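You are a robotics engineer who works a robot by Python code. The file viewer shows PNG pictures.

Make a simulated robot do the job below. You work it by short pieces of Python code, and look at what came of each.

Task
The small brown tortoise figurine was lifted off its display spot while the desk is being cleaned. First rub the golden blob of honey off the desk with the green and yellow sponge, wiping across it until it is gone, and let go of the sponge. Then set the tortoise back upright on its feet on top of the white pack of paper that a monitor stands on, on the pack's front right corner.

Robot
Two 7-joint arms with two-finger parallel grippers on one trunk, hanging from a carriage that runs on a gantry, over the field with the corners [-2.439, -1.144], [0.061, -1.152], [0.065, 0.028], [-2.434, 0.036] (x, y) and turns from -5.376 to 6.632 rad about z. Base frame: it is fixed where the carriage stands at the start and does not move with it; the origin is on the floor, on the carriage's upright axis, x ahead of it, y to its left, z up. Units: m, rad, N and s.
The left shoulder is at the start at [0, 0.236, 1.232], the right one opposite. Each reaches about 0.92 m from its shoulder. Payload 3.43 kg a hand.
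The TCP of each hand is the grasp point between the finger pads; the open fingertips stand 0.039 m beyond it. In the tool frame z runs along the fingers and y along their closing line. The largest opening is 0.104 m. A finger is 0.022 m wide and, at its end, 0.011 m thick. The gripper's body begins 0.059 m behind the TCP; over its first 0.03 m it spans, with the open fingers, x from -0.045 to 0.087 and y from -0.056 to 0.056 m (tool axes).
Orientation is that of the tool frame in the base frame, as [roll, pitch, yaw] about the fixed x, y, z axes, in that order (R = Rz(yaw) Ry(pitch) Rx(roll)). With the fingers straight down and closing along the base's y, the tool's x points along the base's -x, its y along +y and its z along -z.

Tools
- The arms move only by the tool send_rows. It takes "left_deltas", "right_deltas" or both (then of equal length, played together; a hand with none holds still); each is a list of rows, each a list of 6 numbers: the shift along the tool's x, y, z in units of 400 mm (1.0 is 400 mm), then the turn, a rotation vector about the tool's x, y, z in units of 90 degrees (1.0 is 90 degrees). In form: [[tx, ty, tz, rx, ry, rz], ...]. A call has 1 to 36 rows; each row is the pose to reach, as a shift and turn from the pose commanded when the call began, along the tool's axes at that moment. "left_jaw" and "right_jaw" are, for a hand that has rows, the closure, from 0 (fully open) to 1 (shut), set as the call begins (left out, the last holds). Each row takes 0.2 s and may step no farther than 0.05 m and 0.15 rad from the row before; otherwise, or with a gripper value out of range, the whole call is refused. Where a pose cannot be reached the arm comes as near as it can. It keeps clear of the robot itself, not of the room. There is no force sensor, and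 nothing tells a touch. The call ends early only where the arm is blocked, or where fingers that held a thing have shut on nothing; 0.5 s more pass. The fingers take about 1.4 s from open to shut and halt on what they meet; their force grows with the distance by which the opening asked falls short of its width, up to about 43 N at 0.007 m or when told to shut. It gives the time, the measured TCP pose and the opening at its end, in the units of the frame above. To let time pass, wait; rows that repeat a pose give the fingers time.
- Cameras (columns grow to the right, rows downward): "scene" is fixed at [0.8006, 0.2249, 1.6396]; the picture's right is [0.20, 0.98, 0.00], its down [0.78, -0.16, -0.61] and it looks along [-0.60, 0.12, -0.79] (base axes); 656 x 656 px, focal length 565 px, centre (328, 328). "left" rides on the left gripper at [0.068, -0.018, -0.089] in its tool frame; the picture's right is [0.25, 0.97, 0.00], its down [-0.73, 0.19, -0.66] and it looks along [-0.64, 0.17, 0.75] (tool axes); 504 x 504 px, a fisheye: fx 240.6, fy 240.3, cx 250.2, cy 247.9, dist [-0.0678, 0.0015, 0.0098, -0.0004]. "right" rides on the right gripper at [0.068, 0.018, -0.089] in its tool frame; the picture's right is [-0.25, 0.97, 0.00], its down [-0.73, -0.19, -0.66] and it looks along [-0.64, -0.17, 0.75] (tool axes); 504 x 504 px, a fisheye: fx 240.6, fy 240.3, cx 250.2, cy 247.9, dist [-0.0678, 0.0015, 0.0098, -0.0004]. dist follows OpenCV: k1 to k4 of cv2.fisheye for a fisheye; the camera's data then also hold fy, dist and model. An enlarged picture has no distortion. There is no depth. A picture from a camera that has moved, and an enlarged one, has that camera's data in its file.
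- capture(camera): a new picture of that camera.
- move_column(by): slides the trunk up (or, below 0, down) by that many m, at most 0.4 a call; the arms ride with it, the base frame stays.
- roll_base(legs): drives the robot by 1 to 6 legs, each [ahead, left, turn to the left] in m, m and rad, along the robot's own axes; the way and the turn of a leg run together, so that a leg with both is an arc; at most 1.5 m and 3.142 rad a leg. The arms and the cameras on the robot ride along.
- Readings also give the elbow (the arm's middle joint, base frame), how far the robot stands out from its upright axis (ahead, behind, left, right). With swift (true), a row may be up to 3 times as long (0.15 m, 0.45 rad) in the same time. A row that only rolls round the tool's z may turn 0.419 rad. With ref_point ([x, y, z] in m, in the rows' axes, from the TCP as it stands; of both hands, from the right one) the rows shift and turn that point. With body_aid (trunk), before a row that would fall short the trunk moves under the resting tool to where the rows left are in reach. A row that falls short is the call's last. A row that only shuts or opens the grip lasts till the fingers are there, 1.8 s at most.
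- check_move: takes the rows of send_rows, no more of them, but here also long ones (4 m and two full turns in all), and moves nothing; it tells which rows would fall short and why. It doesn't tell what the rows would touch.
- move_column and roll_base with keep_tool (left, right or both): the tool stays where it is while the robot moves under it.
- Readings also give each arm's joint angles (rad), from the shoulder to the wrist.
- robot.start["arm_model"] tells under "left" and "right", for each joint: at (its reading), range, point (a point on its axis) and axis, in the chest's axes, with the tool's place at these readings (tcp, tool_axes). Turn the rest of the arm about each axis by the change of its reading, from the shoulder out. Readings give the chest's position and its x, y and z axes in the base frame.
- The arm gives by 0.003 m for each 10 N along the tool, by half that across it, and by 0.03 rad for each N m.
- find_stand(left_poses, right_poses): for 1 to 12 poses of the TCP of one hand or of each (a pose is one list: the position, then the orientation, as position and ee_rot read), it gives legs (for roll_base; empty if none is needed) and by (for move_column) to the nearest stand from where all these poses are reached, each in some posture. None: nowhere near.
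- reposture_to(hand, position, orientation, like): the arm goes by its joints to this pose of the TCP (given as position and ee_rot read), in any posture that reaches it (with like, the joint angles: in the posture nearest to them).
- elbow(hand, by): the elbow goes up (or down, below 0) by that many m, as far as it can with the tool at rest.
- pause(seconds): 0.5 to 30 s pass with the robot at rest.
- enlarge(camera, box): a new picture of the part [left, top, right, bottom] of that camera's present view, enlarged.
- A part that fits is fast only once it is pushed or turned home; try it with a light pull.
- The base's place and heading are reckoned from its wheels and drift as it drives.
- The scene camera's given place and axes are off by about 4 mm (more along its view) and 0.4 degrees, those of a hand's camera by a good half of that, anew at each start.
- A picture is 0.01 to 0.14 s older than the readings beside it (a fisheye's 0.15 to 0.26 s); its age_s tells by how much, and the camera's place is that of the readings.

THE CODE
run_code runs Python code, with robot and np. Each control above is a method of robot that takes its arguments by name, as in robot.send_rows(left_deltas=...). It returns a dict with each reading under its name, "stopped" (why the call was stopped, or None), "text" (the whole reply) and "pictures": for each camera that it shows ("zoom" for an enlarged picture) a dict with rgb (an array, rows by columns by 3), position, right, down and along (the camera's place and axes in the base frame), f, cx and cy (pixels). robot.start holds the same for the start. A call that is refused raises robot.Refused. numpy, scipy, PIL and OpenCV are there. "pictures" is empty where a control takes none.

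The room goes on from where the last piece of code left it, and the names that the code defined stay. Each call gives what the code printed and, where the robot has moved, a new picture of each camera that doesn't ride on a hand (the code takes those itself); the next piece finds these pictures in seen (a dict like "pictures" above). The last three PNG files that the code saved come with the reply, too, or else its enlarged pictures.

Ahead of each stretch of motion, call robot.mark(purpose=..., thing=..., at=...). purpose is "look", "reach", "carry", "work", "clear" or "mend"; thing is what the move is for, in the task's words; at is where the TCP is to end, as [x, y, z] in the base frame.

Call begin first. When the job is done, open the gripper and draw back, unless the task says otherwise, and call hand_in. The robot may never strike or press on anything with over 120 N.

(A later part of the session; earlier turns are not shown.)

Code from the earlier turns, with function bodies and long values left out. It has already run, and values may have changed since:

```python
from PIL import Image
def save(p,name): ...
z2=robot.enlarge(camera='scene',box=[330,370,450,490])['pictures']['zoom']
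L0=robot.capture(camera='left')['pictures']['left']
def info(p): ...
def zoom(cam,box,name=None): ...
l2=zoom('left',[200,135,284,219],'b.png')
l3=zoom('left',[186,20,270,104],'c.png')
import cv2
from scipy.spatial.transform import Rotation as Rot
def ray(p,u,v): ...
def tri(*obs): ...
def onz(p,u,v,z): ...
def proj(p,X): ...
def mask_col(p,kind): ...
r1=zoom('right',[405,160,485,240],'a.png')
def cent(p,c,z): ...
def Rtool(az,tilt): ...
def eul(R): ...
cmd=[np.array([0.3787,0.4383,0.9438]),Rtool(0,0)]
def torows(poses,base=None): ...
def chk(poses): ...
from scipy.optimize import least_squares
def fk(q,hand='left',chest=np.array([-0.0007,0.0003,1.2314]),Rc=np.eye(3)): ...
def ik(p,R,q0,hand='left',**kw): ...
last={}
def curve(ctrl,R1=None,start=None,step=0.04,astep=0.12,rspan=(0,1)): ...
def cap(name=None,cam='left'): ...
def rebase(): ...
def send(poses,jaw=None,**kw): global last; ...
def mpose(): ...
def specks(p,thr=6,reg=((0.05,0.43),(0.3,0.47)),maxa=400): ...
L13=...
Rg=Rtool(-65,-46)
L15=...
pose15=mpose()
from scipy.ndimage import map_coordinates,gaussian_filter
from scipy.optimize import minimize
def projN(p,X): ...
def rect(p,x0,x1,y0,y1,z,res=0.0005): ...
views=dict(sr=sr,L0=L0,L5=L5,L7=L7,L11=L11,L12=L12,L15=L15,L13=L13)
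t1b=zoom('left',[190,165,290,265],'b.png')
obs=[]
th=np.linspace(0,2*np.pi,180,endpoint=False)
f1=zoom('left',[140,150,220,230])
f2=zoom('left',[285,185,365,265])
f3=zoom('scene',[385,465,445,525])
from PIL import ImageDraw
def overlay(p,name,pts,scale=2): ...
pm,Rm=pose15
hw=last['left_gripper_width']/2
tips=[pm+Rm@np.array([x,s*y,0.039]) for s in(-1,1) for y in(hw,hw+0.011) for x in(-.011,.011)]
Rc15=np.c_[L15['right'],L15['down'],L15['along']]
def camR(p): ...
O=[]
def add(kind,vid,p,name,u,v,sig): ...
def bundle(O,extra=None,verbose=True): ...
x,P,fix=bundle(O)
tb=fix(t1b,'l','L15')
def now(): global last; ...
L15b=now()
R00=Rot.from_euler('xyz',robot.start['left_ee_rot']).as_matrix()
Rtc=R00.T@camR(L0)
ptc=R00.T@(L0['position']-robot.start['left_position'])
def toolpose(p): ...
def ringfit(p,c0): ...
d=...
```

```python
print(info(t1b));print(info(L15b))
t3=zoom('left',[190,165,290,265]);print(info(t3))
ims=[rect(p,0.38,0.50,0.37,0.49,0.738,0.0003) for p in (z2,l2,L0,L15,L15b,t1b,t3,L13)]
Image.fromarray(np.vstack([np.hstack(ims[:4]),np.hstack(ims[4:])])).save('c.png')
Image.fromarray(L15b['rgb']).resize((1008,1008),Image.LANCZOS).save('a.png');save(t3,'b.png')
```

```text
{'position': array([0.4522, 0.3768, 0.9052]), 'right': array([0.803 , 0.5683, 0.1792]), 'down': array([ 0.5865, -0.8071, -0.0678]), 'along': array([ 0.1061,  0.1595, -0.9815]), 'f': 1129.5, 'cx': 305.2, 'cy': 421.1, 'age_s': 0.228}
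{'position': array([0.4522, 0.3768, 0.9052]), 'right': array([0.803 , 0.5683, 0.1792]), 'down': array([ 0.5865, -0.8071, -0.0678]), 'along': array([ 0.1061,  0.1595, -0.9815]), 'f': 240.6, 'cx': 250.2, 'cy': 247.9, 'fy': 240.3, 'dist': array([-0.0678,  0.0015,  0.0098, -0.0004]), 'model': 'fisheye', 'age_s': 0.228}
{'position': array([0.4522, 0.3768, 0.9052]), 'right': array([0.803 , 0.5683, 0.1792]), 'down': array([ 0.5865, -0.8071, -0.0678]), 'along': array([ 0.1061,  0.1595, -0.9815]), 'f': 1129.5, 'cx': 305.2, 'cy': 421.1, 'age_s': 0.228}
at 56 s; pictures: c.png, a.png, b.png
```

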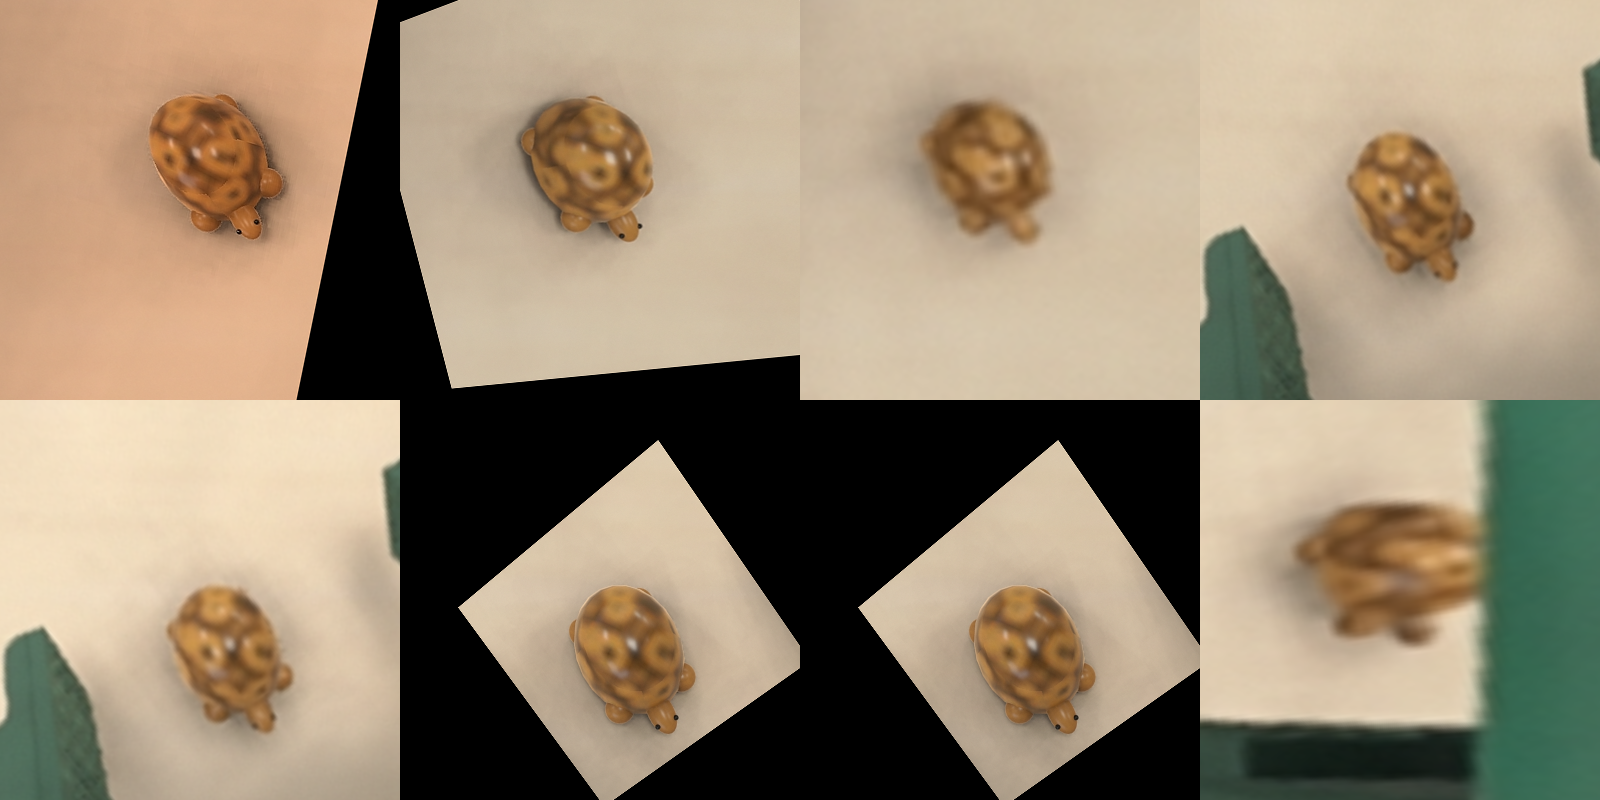

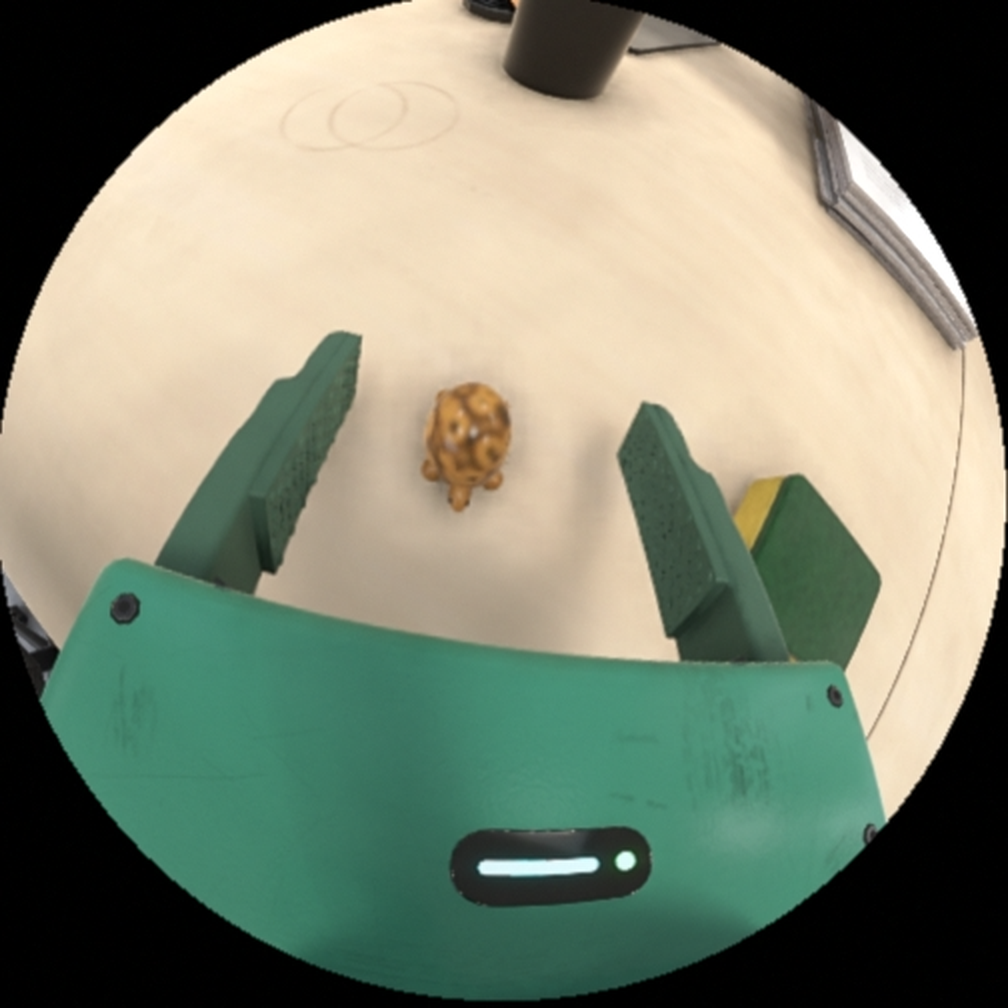

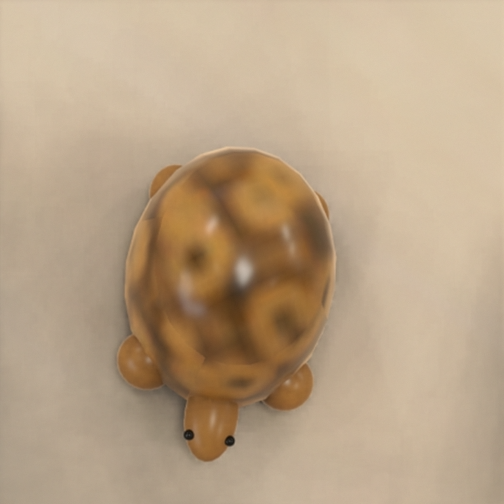

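```python
ptc=np.array([0.068,-0.018,-0.089])
O2=[o for o in O if not(o[1]=='L15' and o[3].startswith(('eye','foot'))) and o[1]!='L12']
pose15=toolpose(L15b);print(pose15[0])
x,P,fix=bundle(O2)
def tmask(p):
    hsv=cv2.cvtColor(p['rgb'],cv2.COLOR_RGB2HSV).astype(int);return hsv
outl={'z2':(fix(z2,'s'),[(459,473),(480,478),(497,492),(506,515),(503,545),(490,566),(470,580),(440,479),(418,491),(402,510),(395,530)]),
      'l2':(fix(l2,'l','L0'),[(252,188),(280,187),(330,210),(342,240),(338,272),(315,302),(290,318),(255,324),(228,321),(200,299),(215,203)])}
def ellres(p,pts,c,ax,ang):
    R=Rot.from_euler('z',ang).as_matrix();r=[]
    for u,v in pts:
        o,d=ray(p,u,v);o=R.T@(o-c)/ax;d=R.T@d/ax;d/=np.linalg.norm(d);r.append(np.linalg.norm(np.cross(o,d))-1)
    return r
tb=fix(t1b,'l','L15');tp=[(232,147),(185,162),(150,200),(130,245),(125,290),(133,335),(162,383),(240,404),(295,372),(322,325),(336,268),(330,225),(310,182),(275,157)]
def f(a):
    r=[]
    for p,pts in outl.values(): r+=ellres(p,pts,a[:3],a[3:6],a[6])
    return r+ellres(tb,tp,np.r_[a[7:9],a[2]],a[3:6],a[9])
s=least_squares(f,[0.438,0.443,0.74,0.019,0.015,0.011,2.0,0.448,0.416,2.0],x_scale=[.001]*6+[.1,.001,.001,.1]);print(s.x,np.degrees(s.x[[6,9]]),np.std(s.fun))
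Image.fromarray(r1['rgb'][0:110,200:350]).resize((900,660),Image.LANCZOS).save('a.png')
Image.fromarray(L13['rgb'][280:335,200:260]).resize((720,660),Image.LANCZOS).save('b.png')
Image.fromarray(z2['rgb'][450:620,360:530]).resize((850,850),Image.LANCZOS).save('c.png')
```

```text
[0.4612 0.3996 0.7944]
chi2 8.292294503747117 left [ 0.0011 -0.0009  0.0023 -0.0005 -0.0014 -0.0026] scene [-0.001  -0.0011  0.0011  0.0021 -0.001  -0.0011] finger [ 0.0003  0.0005 -0.0012] desk 0.7272917695597146 0.0010753267763751093
L0 [ 0.0001  0.0001  0.      0.0003 -0.0002 -0.0004]
L11 [-0.0001  0.0002  0.0001  0.0003  0.     -0.    ]
L15 [-0.0002 -0.0006 -0.0003 -0.0006  0.      0.0014]
L5 [ 0.0001  0.     -0.0001 -0.0001 -0.0001 -0.0001]
L7 [ 0.      0.0003  0.0002  0.0002  0.0001 -0.0001]
eyeA [0.4472 0.4203 0.7366] [0.0006 0.0006 0.0012]
eyeB [0.4526 0.4232 0.737 ] [0.0006 0.0006 0.0012]
footA [0.435  0.4254 0.732 ] [0.0008 0.0008 0.0017]
footB [0.7981 0.2247 1.6374] [0.5274 0.3238 1.3882]
ring0 [0.3374 0.5413 0.7273] [0.0006 0.0007 0.0011]
ring1 [0.3026 0.5062 0.7272] [0.0006 0.0007 0.0011]
ring2 [0.2677 0.5412 0.7273] [0.0007 0.0008 0.0011]
ring3 [0.3025 0.5762 0.7273] [0.0007 0.0009 0.0011]
ringhoney [0.2872 0.3866 0.7273] [0.0007 0.0006 0.0011]
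[0.4381 0.4431 0.7352 0.0196 0.0155 0.0186 2.0834 0.4488 0.4157 2.0057] [119.3705 114.9174] 0.012687928524369459
at 56 s; pictures: a.png, b.png, c.png
```

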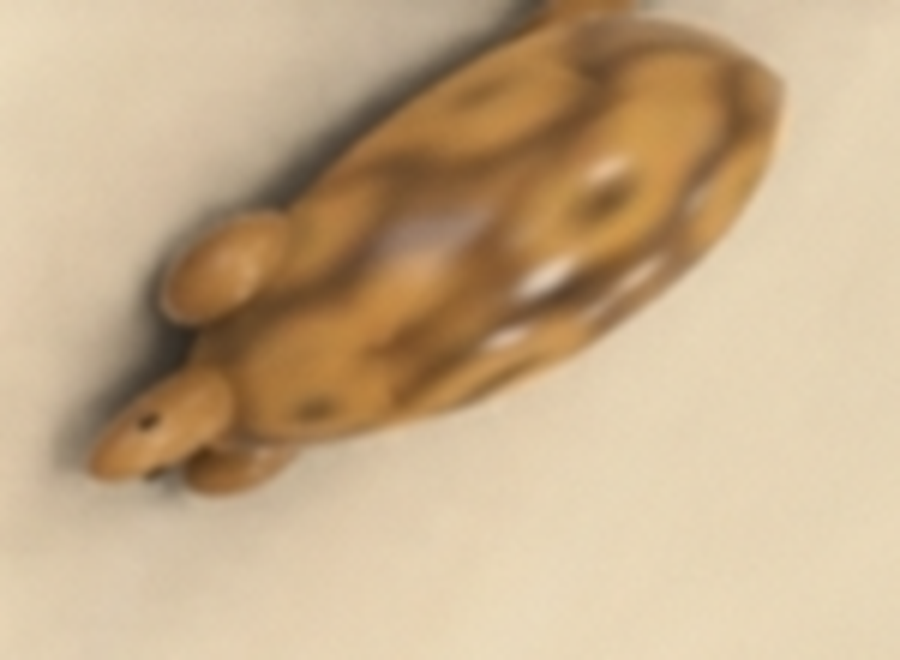

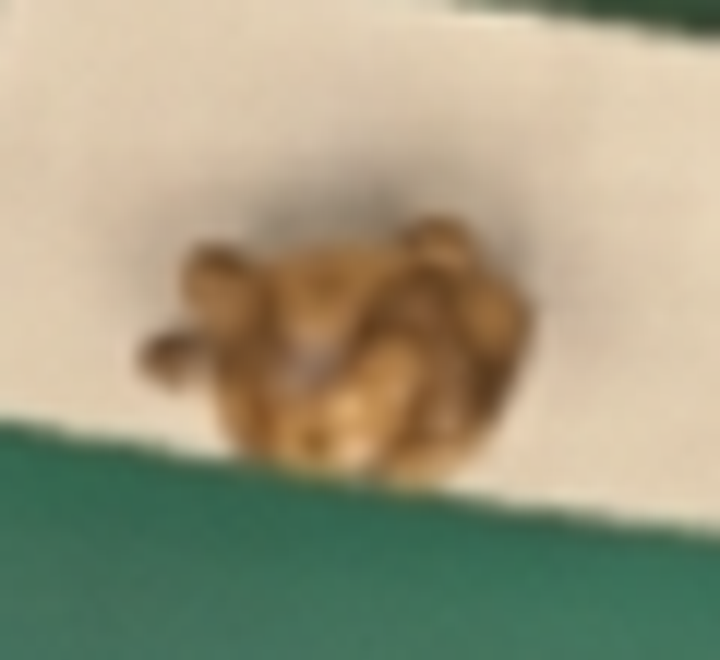

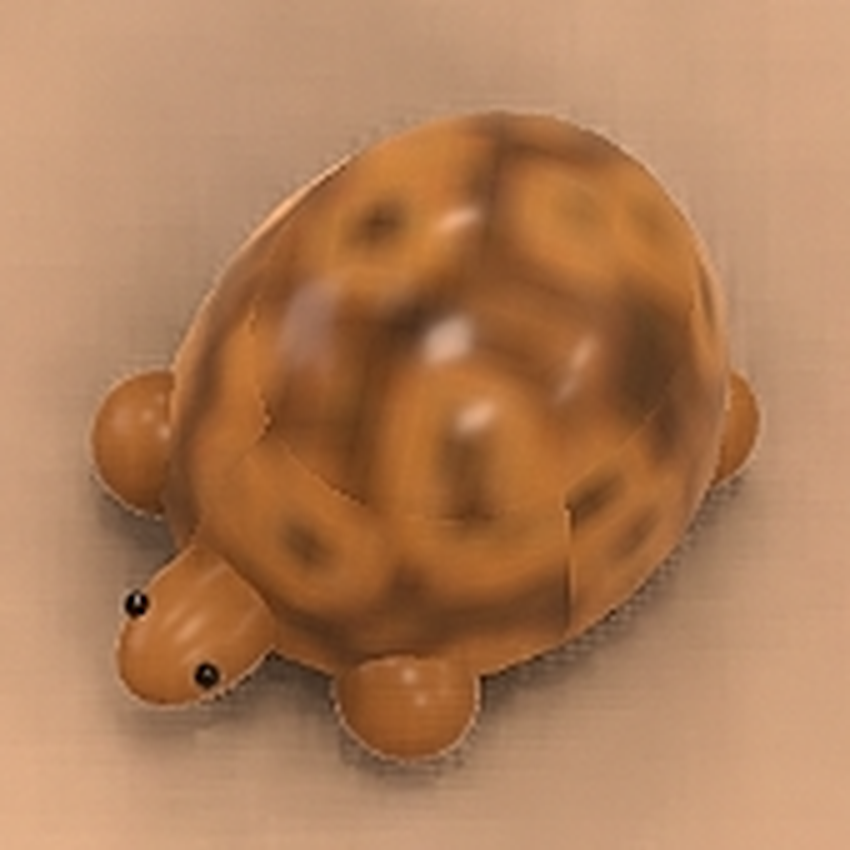

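```python
ZD=0.7273;fw=np.array([np.cos(np.radians(115)),np.sin(np.radians(115)),0]);lat=np.array([fw[1],-fw[0],0])
t4=zoom('left',[190,165,290,265]);print('change',np.abs(cv2.cvtColor(t4['rgb'],cv2.COLOR_RGB2HSV)[...,1].astype(int)-cv2.cvtColor(t3['rgb'],cv2.COLOR_RGB2HSV)[...,1]).mean())
cmd[0]=np.array([0.4603,0.3995,0.7950])
g=np.array([0.4488,0.4157,0.7652])-0.019*fw
robot.mark(purpose='reach',thing='small brown tortoise figurine',at=list(map(float,g)))
send(curve([g+[0,0,0.01],g],step=0.012),jaw=0.5)
import time;time.sleep(0.4)
L16=cap('a.png');t5=zoom('left',[170,130,320,280]);print(toolpose(L16)[0])
Image.fromarray(t5['rgb']).resize((1008,1008),Image.LANCZOS).save('b.png');s5=zoom('scene',[360,435,450,525],'c.png')
```

```text
change 1.034017542202066
clock: 57.0
left_position: [0.4563, 0.4002, 0.7655]
left_ee_rot: [-3.137, -0.8, 2.002]
left_gripper_width: 0.0519
left_joint angles: [0.047, 0.124, 0.527, 0.88, 1.552, 2.293, 1.038]
left_elbow: [0.1473, 0.242, 0.9683]
left joints allow a turn about the tool's z of: [4.363, -1.92]
chest position: [0.0002, -0.0, 1.234]
stopped None err [-0.0005  0.0017  0.0003]
[0.4571 0.399  0.767 ]
at 57 s; pictures: scene, a.png, b.png, c.png
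```

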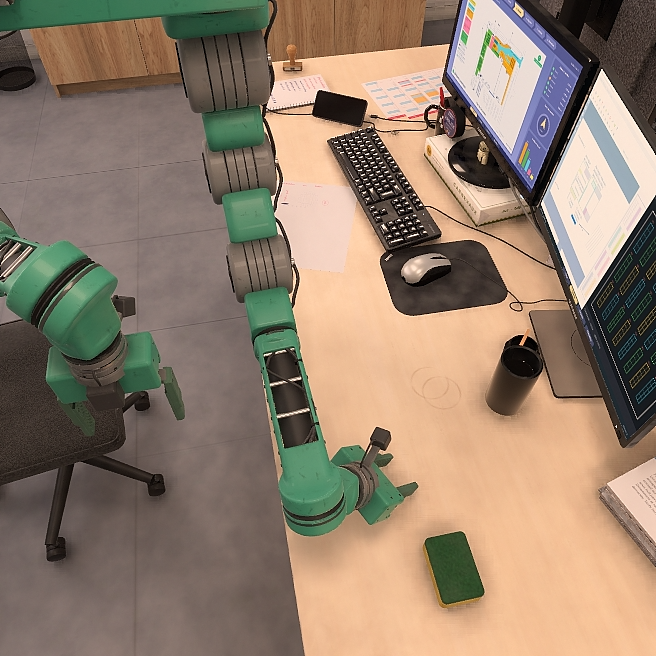

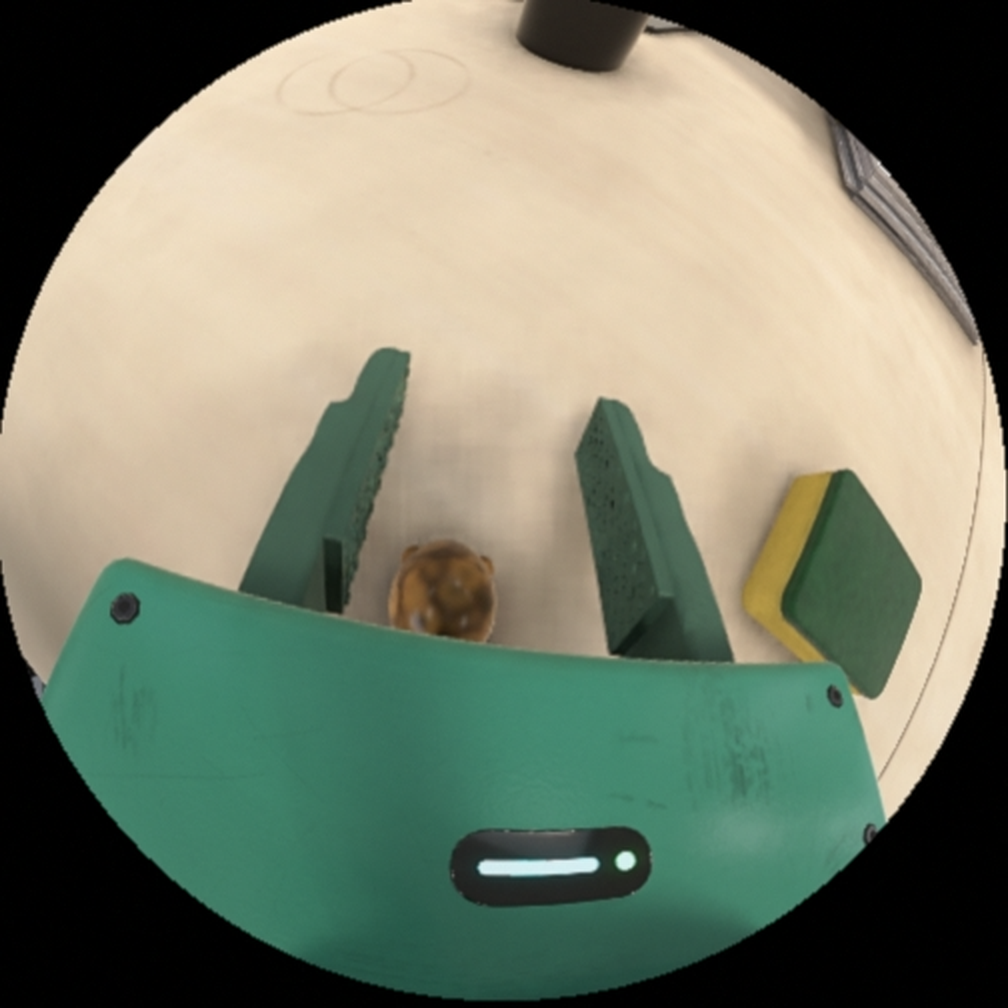

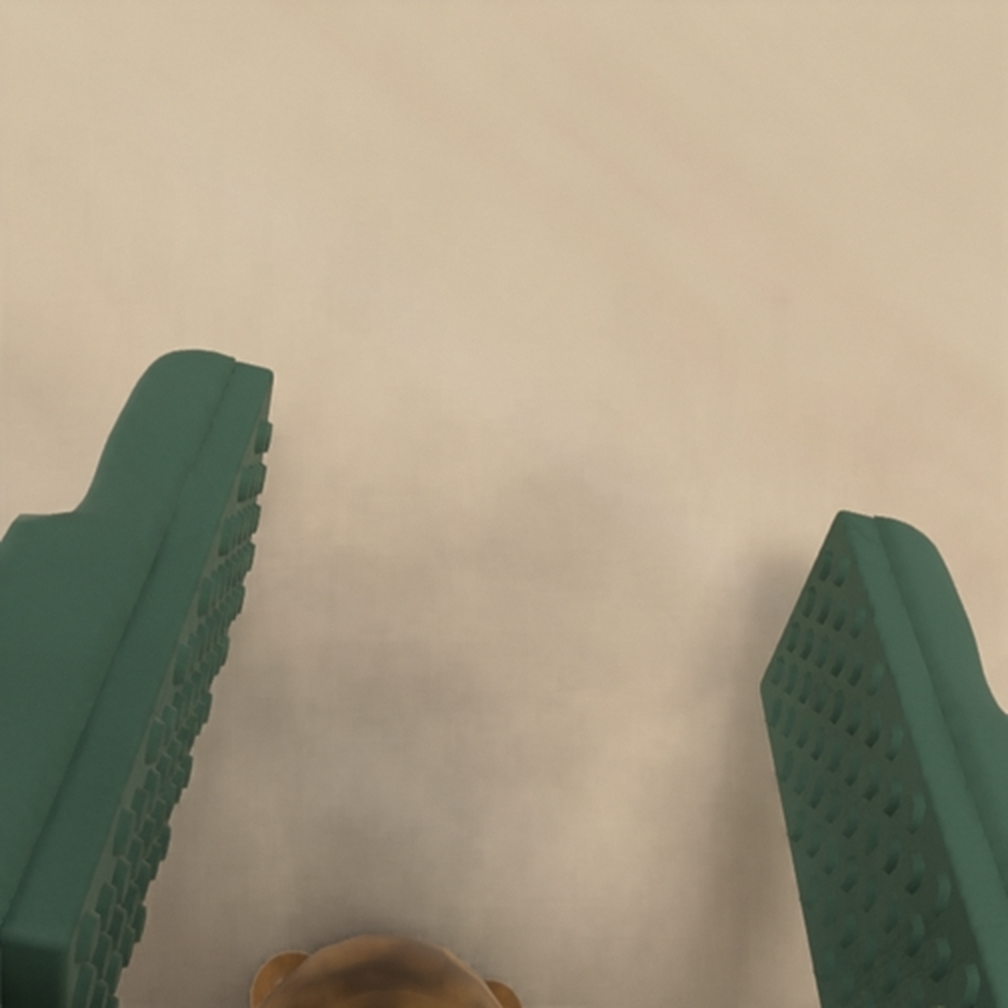

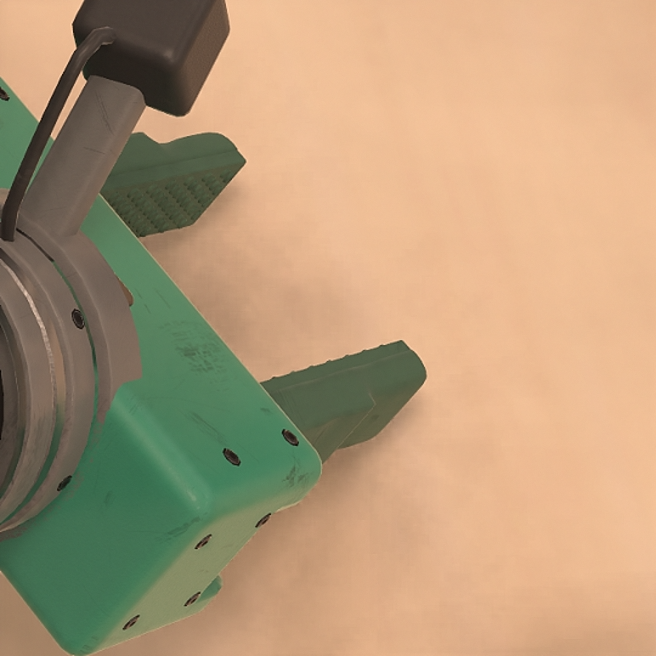

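```python
L17=cap();t6=zoom('left',[170,130,320,280]);t7=zoom('left',[170,240,270,340],'a.png');rr=zoom('right',[400,100,470,170],'b.png')
ims=[rect(fix(p,'l'),0.42,0.52,0.33,0.43,0.735,0.00025) for p in (L16,L17,t5,t6,t7)]
Image.fromarray(np.hstack(ims)).save('c.png')
print(L16['age_s'],L17['age_s'],L16['position'],L17['position'])
```

```text
0.237 0.237 [0.4482 0.3765 0.8778] [0.4482 0.3765 0.8778]
at 57 s; pictures: a.png, b.png
```

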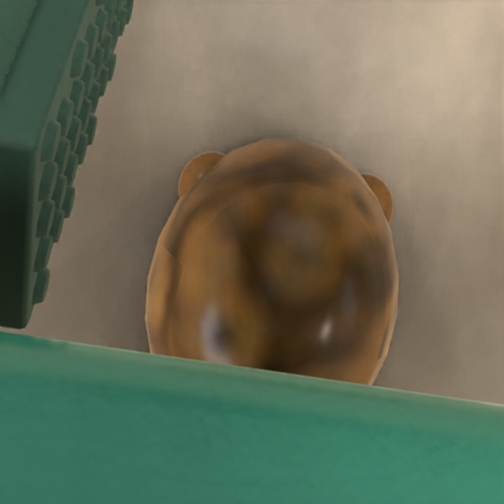

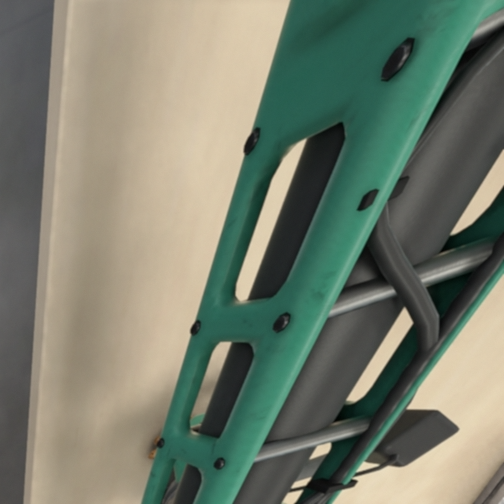

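View /workdir/runs/start0/c.png

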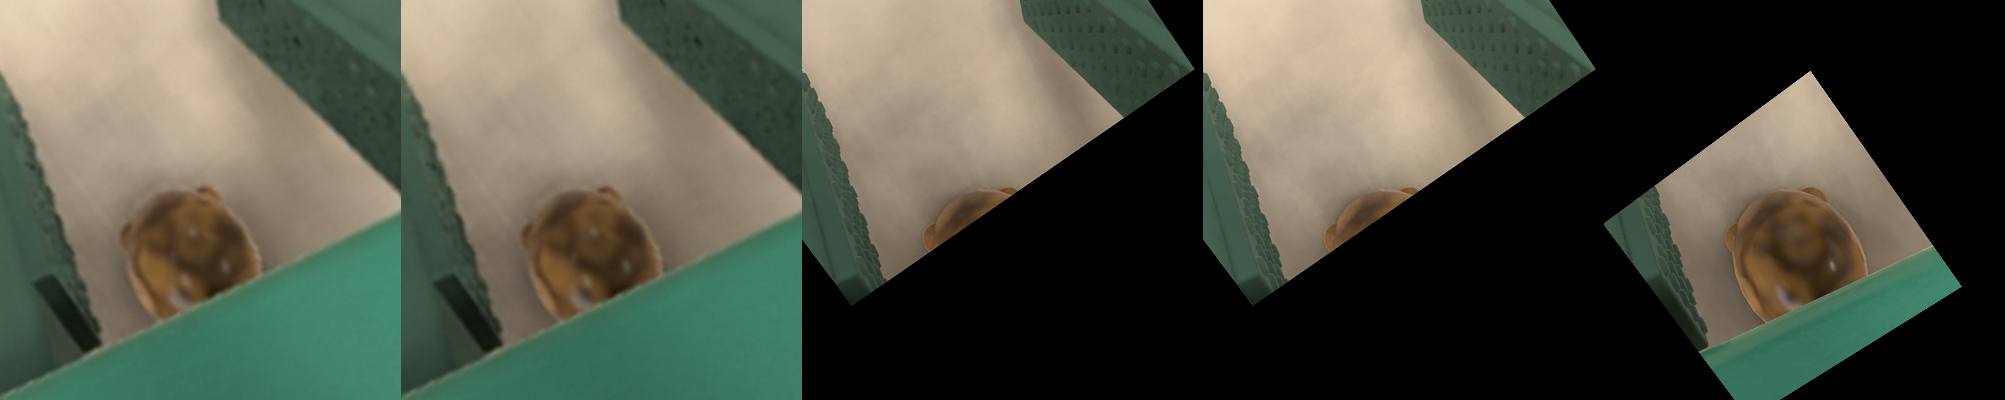

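```python
tp=[(272,138),(225,153),(180,197),(155,245),(146,300),(150,350),(320,146),(362,177),(390,225),(398,280),(390,340),(372,383)]
p7=fix(t7,'l')
s=least_squares(lambda a:ellres(p7,tp,np.r_[a[:2],0.7352],np.array([0.0196,0.0155,0.0186])*a[3],a[2]),[0.46,0.37,2.0,1],x_scale=[.001,.001,.1,.1]);print(s.x,np.degrees(s.x[2]),np.std(s.fun))
C=np.r_[s.x[:2],0.735];print('shift along, lateral',(C-[0.4488,0.4157,0.735])@fw,(C-[0.4488,0.4157,0.735])@lat)
t8=zoom('left',[170,240,270,340])
def sat(p): return cv2.cvtColor(rect(fix(p,'l'),0.44,0.485,0.375,0.405,0.735,0.0002),cv2.COLOR_RGB2HSV)[...,1].astype(np.float32)
for n,p in dict(L16=L16,L17=L17,t5=t5,t6=t6,t7=t7,t8=t8).items():
    m=sat(p)[:,50:130]>115;print(n,0.405-np.argmax(m.sum(1)>10)*0.0002)
```

```text
[0.4686 0.3638 2.0607 1.0091] 118.0719123063215 0.00592874685556046
shift along, lateral -0.05537638388872802 -0.003936203703340504
L16 0.38060000000000005
L17 0.38060000000000005
t5 0.38060000000000005
t6 0.38060000000000005
t7 0.38020000000000004
t8 0.38020000000000004
at 57 s; pictures: 138_zoom.png
```

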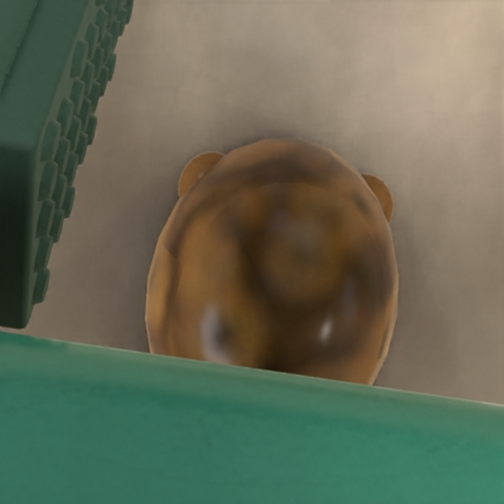

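```python
for h in (0.124,0.126,0.128):
    a=np.linalg.norm(onz(f1,281,151,f1['position'][2]-h)-onz(f2,210.5,127.5,f2['position'][2]-h))
    b=np.linalg.norm(onz(t5,273/2,371/2,t5['position'][2]-h)-onz(t5,841/2,511/2,t5['position'][2]-h))
    print(h,a,b,a-b,'want',0.0828-0.0519)
cmd[0]=np.array([0.4568,0.3994,0.7662])
g=np.array([0.4686,0.3638,0.7650])-0.0185*fw
robot.mark(purpose='mend',thing='small brown tortoise figurine',at=list(map(float,g)))
p0=cmd[0].copy()
send([(p0+(g-p0)*s_+[0,0,dz],Rg) for s_,dz in ((0.3,0.003),(0.75,0.003),(1,0))])
La=cap();time.sleep(0.35);Lb=cap();t9=zoom('left',[170,150,320,300])
Image.fromarray(np.hstack([La['rgb'][150:350,150:350],Lb['rgb'][150:350,150:350]])).resize((1200,600),Image.LANCZOS).save('a.png')
Image.fromarray(t9['rgb']).resize((1008,1008),Image.LANCZOS).save('b.png');print(toolpose(La)[0],toolpose(Lb)[0])
```

```text
0.124 0.08339201690253181 0.05470570148130893 0.02868631542122288 want 0.030899999999999997
0.126 0.08473704943321789 0.05558805150520103 0.029148997928016854 want 0.030899999999999997
0.128 0.08608208196390381 0.05647040152909308 0.02961168043481073 want 0.030899999999999997
clock: 58.0
left_position: [0.4769, 0.3485, 0.7645]
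left_ee_rot: [-3.136, -0.803, 2.003]
left_gripper_width: 0.0519
left_joint angles: [-0.051, 0.229, 0.48, 0.787, 1.532, 2.367, 1.087]
left_elbow: [0.1701, 0.2279, 0.9775]
left joints allow a turn about the tool's z of: [4.363, -1.92]
chest position: [0.0003, -0.0001, 1.234]
stopped None err [ 0.0005  0.0015 -0.0005]
[0.4785 0.3474 0.7636] [0.4785 0.3474 0.7636]
at 58 s; pictures: scene, a.png, b.png
```

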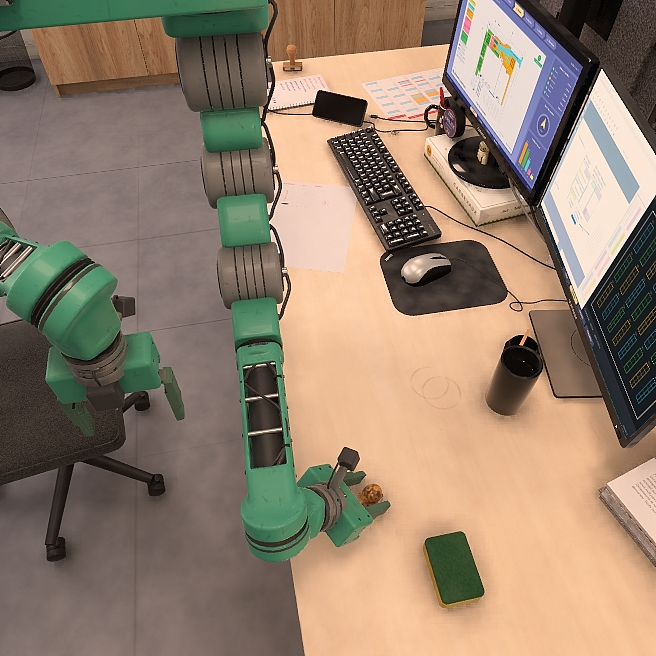

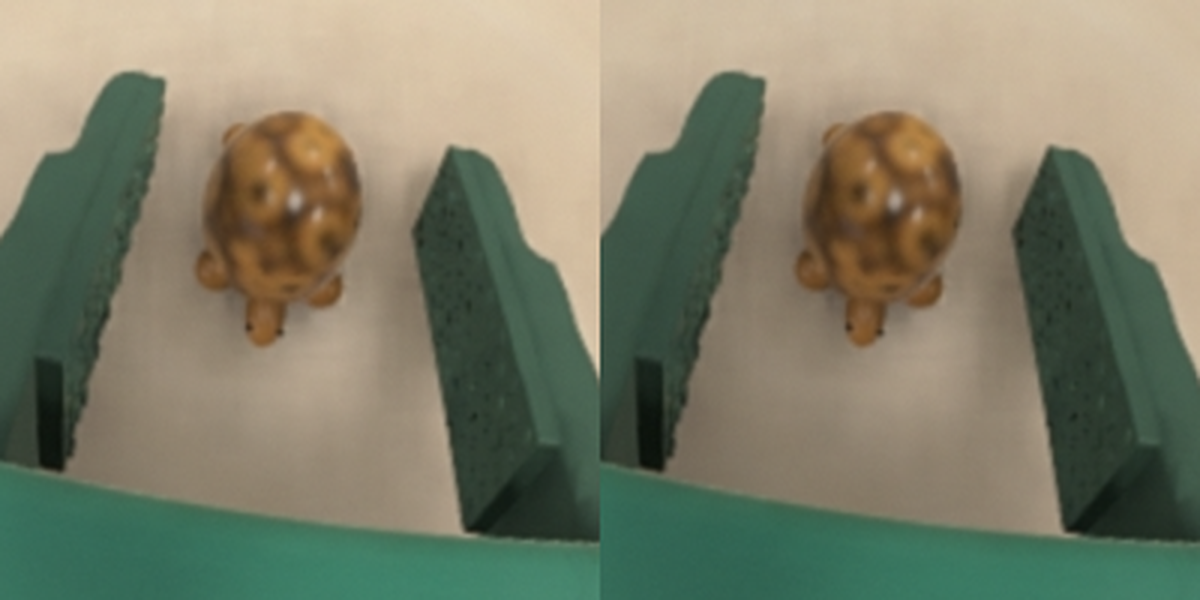

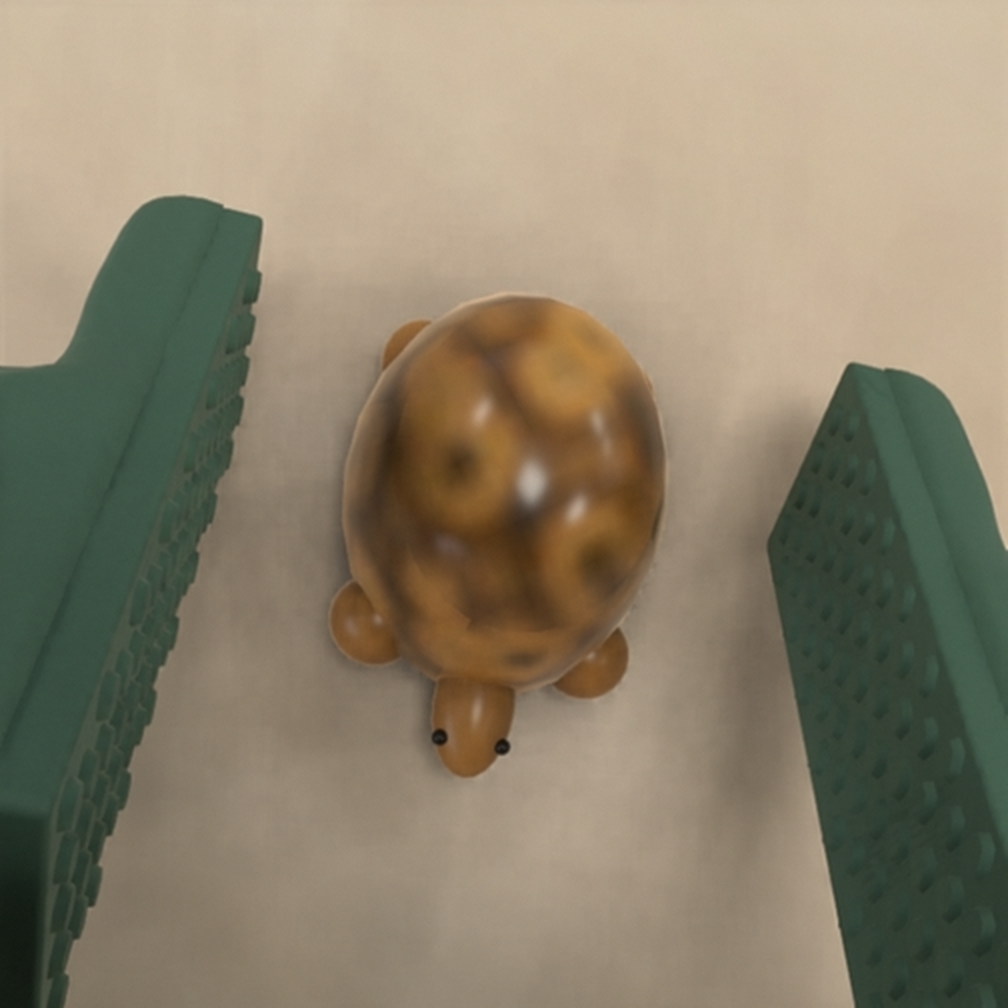

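```python
robot.mark(purpose='reach',thing='small brown tortoise figurine',at=list(map(float,g)))
send([(g+0.001*fw,Rg)],jaw=0.75)
Lg=cap();tg=zoom('left',[170,150,320,300]);print(toolpose(Lg)[0])
Image.fromarray(tg['rgb']).resize((1008,1008),Image.LANCZOS).save('b.png');sg=zoom('scene',[335,455,415,535],'a.png')
```

```text
clock: 59.5
left_position: [0.4754, 0.3491, 0.7629]
left_ee_rot: [-3.134, -0.802, 2.002]
left_gripper_width: 0.029
left_joint angles: [-0.049, 0.223, 0.483, 0.791, 1.532, 2.365, 1.086]
left_elbow: [0.1713, 0.2279, 0.9785]
left joints allow a turn about the tool's z of: [4.363, -1.92]
chest position: [0.0003, -0.0, 1.234]
stopped None err [-0.0006  0.0012 -0.0021]
[0.476  0.3474 0.7635]
at 60 s; pictures: scene, b.png, a.png
```

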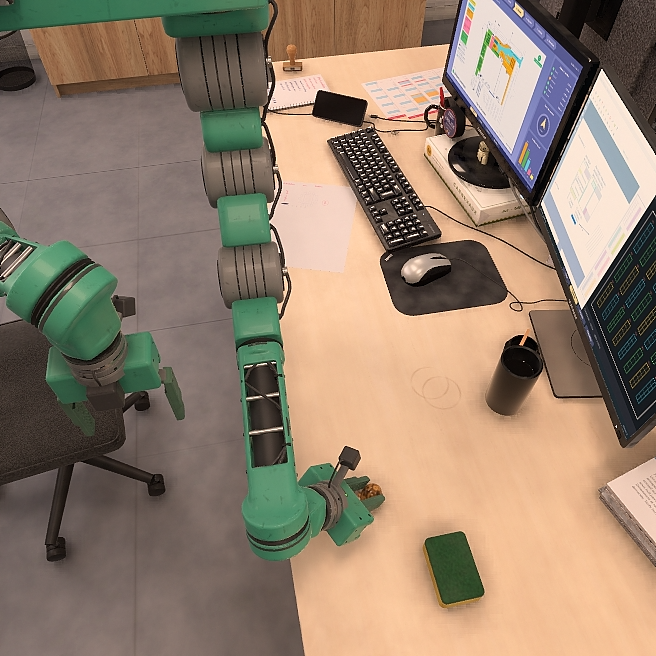

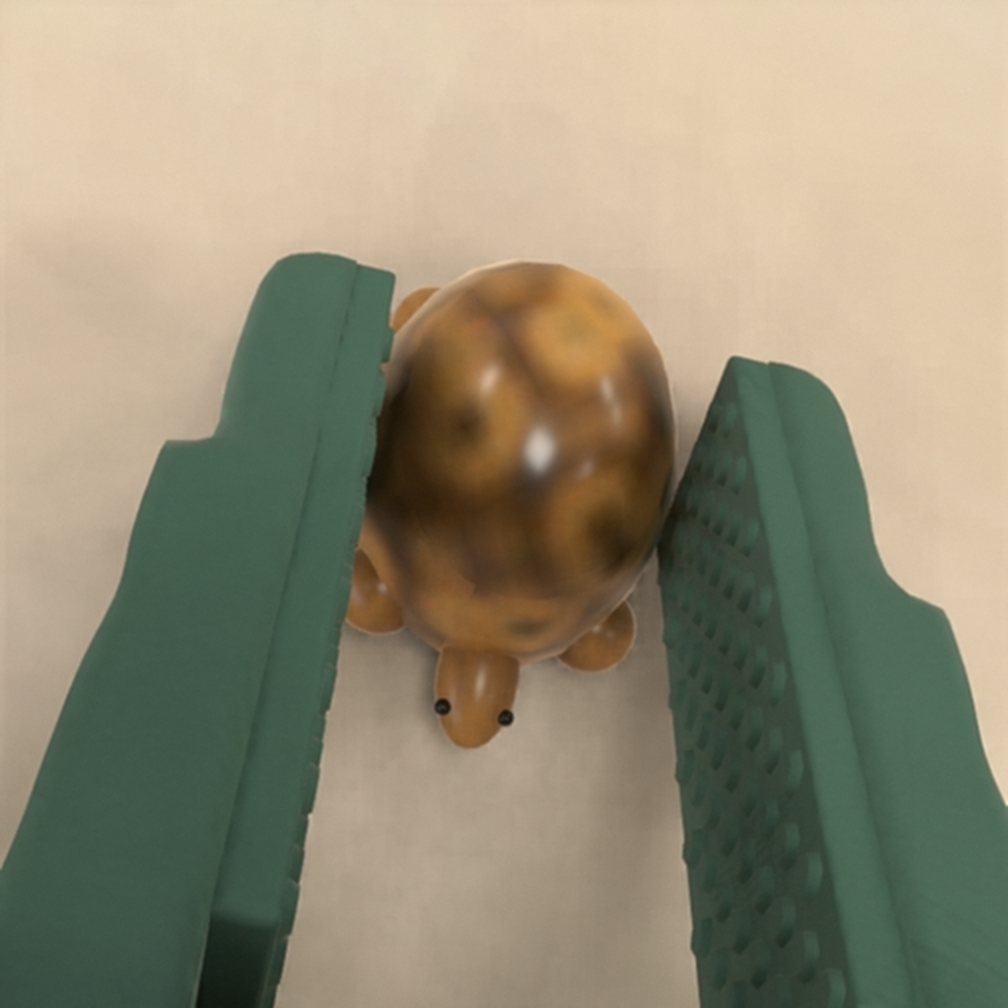

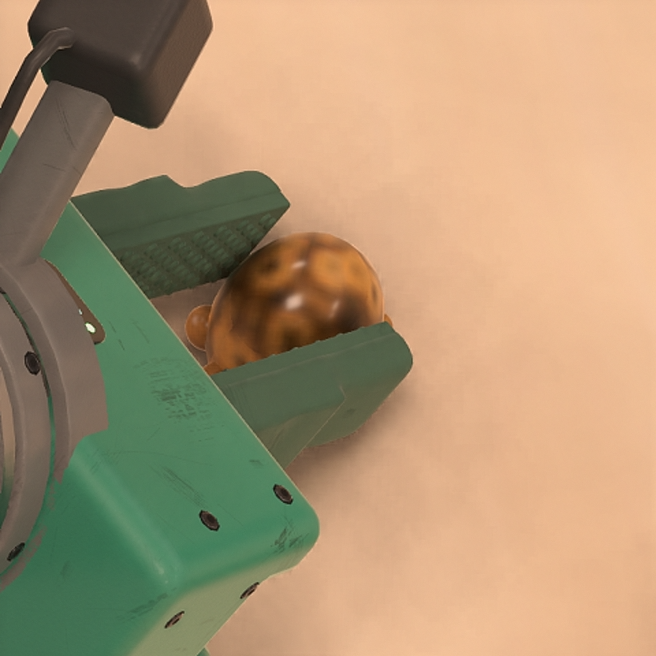

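```python
Lg2=cap();tg2=zoom('left',[170,150,320,300])
def shift(a,b,box):
    A=cv2.cvtColor(a['rgb'],cv2.COLOR_RGB2GRAY)[box[1]:box[3],box[0]:box[2]].astype(np.float32);B=cv2.cvtColor(b['rgb'],cv2.COLOR_RGB2GRAY)[box[1]:box[3],box[0]:box[2]].astype(np.float32)
    W=np.eye(2,3,dtype=np.float32);_,W=cv2.findTransformECC(A,B,W,cv2.MOTION_TRANSLATION,(3,100,1e-6),None,5);return W[:,2]
for n,box in dict(tumbler=(250,55,330,100),sponge=(385,170,460,250),tort=(222,180,265,270)).items():
    try: print(n,shift(Lb,Lg,box),shift(Lg,Lg2,box))
    except Exception as e: print(n,'fail')
Image.fromarray(np.hstack([Lb['rgb'],Lg['rgb'],Lg2['rgb']])).save('a.png')
Image.fromarray(tg2['rgb']).resize((1008,1008),Image.LANCZOS).save('b.png')
zoom('right',[385,110,445,170],'c.png');
```

```text
tumbler fail
sponge [ 1.7912 -2.9109] [-0.0007 -0.0087]
tort [ 1.3232 -5.1817] [-0.0007  0.0032]
at 60 s; pictures: a.png, b.png, c.png
```

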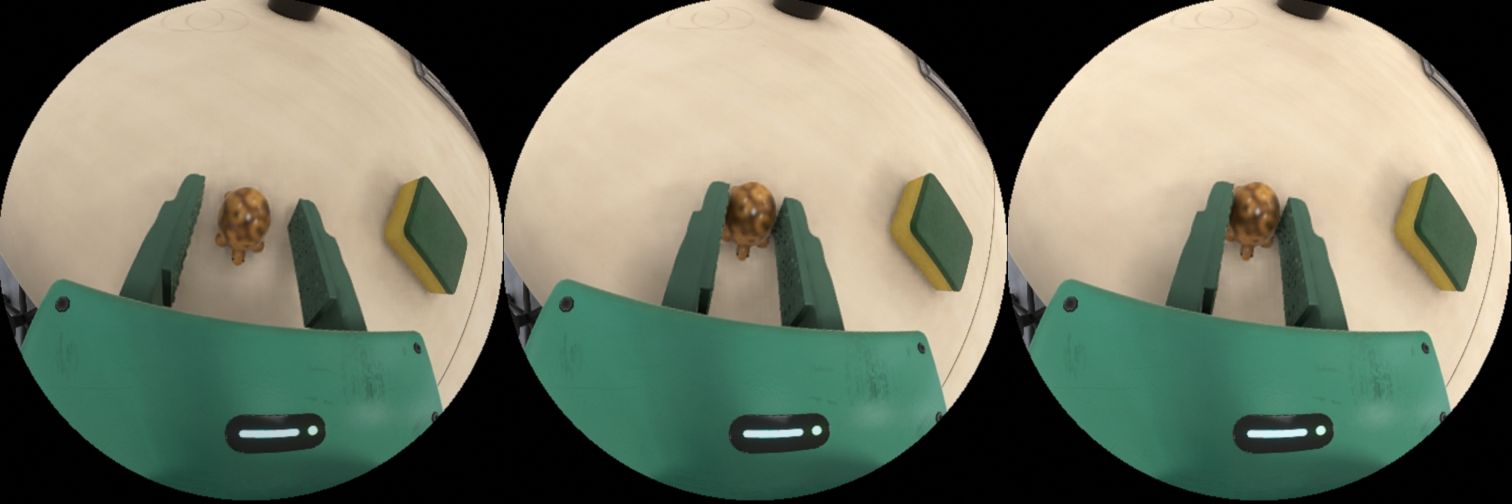

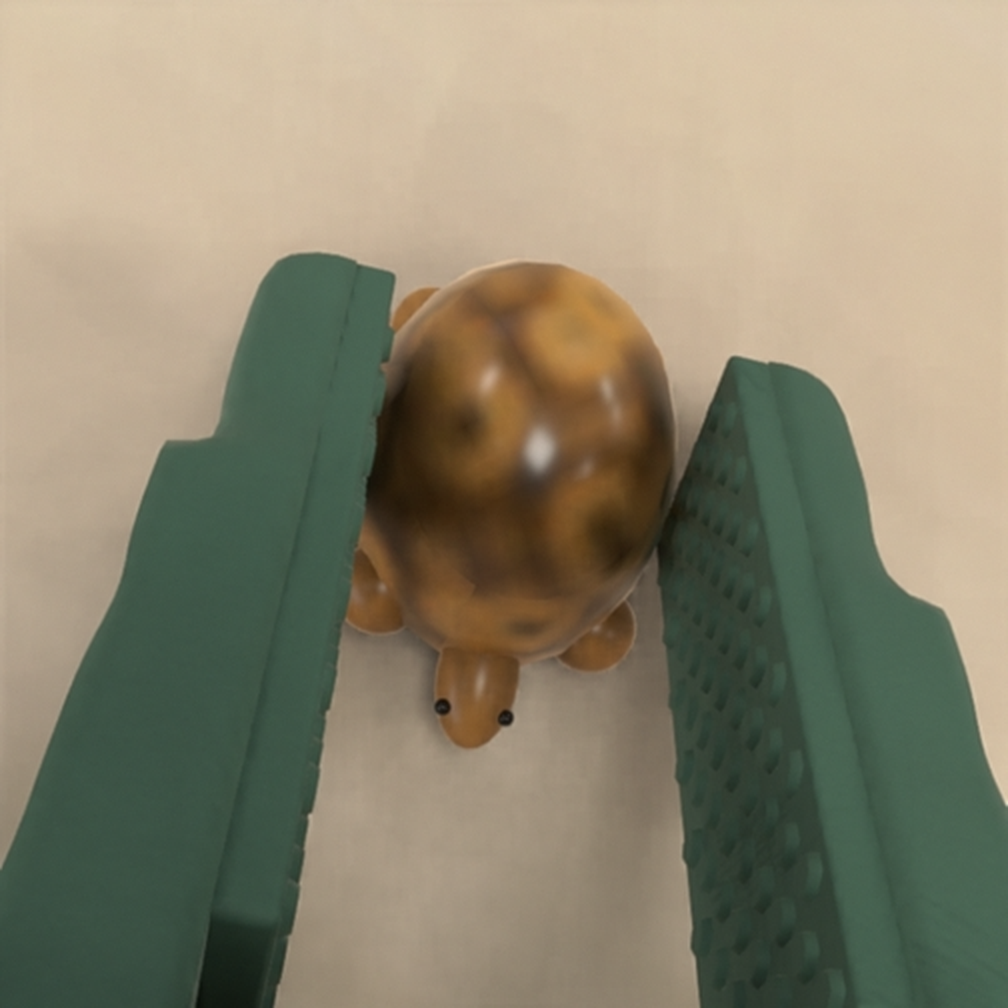

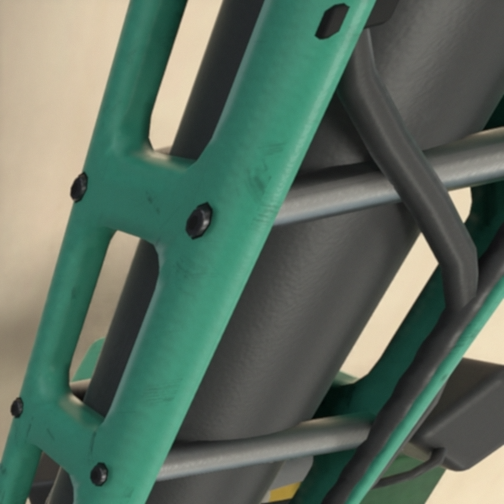

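```python
cmd[0]=np.array([0.4757,0.3483,0.7633]);ZG=0.7633
robot.mark(purpose='carry',thing='small brown tortoise figurine',at=[-0.135,0.778,0.815])
send(curve([cmd[0]+[0,0,0.015],cmd[0]+[-0.006,0.004,0.028]],step=0.014))
th1=zoom('left',[170,150,320,300]);sh=shift(tg2,th1,(205,150,315,320));print('in-hand shift px',sh)
Image.fromarray(th1['rgb']).resize((1008,1008),Image.LANCZOS).save('b.png')
if last['stopped'] is None and last['left_gripper_width']>0.0278 and np.abs(sh).max()<6:
    w=curve([[0.42,0.39,0.87],[0.22,0.55,0.87],[0.02,0.65,0.865],[-0.105,0.705,0.86]],step=0.036)
    r=chk(w)
    if 'every row' in r['text']:
        send(w);time.sleep(0.4)
        Lp=cap('a.png');zoom('scene',[400,120,560,280],'c.png')
```

```text
clock: 60.8
left_position: [0.4698, 0.353, 0.7925]
left_ee_rot: [-3.136, -0.802, 2.004]
left_gripper_width: 0.029
left_joint angles: [-0.042, 0.147, 0.586, 0.836, 1.449, 2.459, 0.962]
left_elbow: [0.1608, 0.2289, 0.9777]
left joints allow a turn about the tool's z of: [4.189, -2.094]
chest position: [0.0002, -0.0001, 1.234]
stopped None err [0.0001 0.0007 0.0012]
in-hand shift px [ 0.0133 -0.2117]
every row is in reach
clock: 65.4
left_position: [-0.1048, 0.7038, 0.8619]
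left_ee_rot: [3.139, -0.804, 2.007]
left_gripper_width: 0.029
left_joint angles: [1.691, -0.649, 0.761, 1.721, 2.539, 1.255, 0.0]
left_elbow: [0.0054, 0.1947, 0.9507]
left joints allow a turn about the tool's z of: [3.142, -2.967]
chest position: [0.0005, 0.0008, 1.235]
stopped None err [ 0.0002 -0.0012  0.0019]
at 65 s; pictures: scene, b.png, a.png, c.png
```

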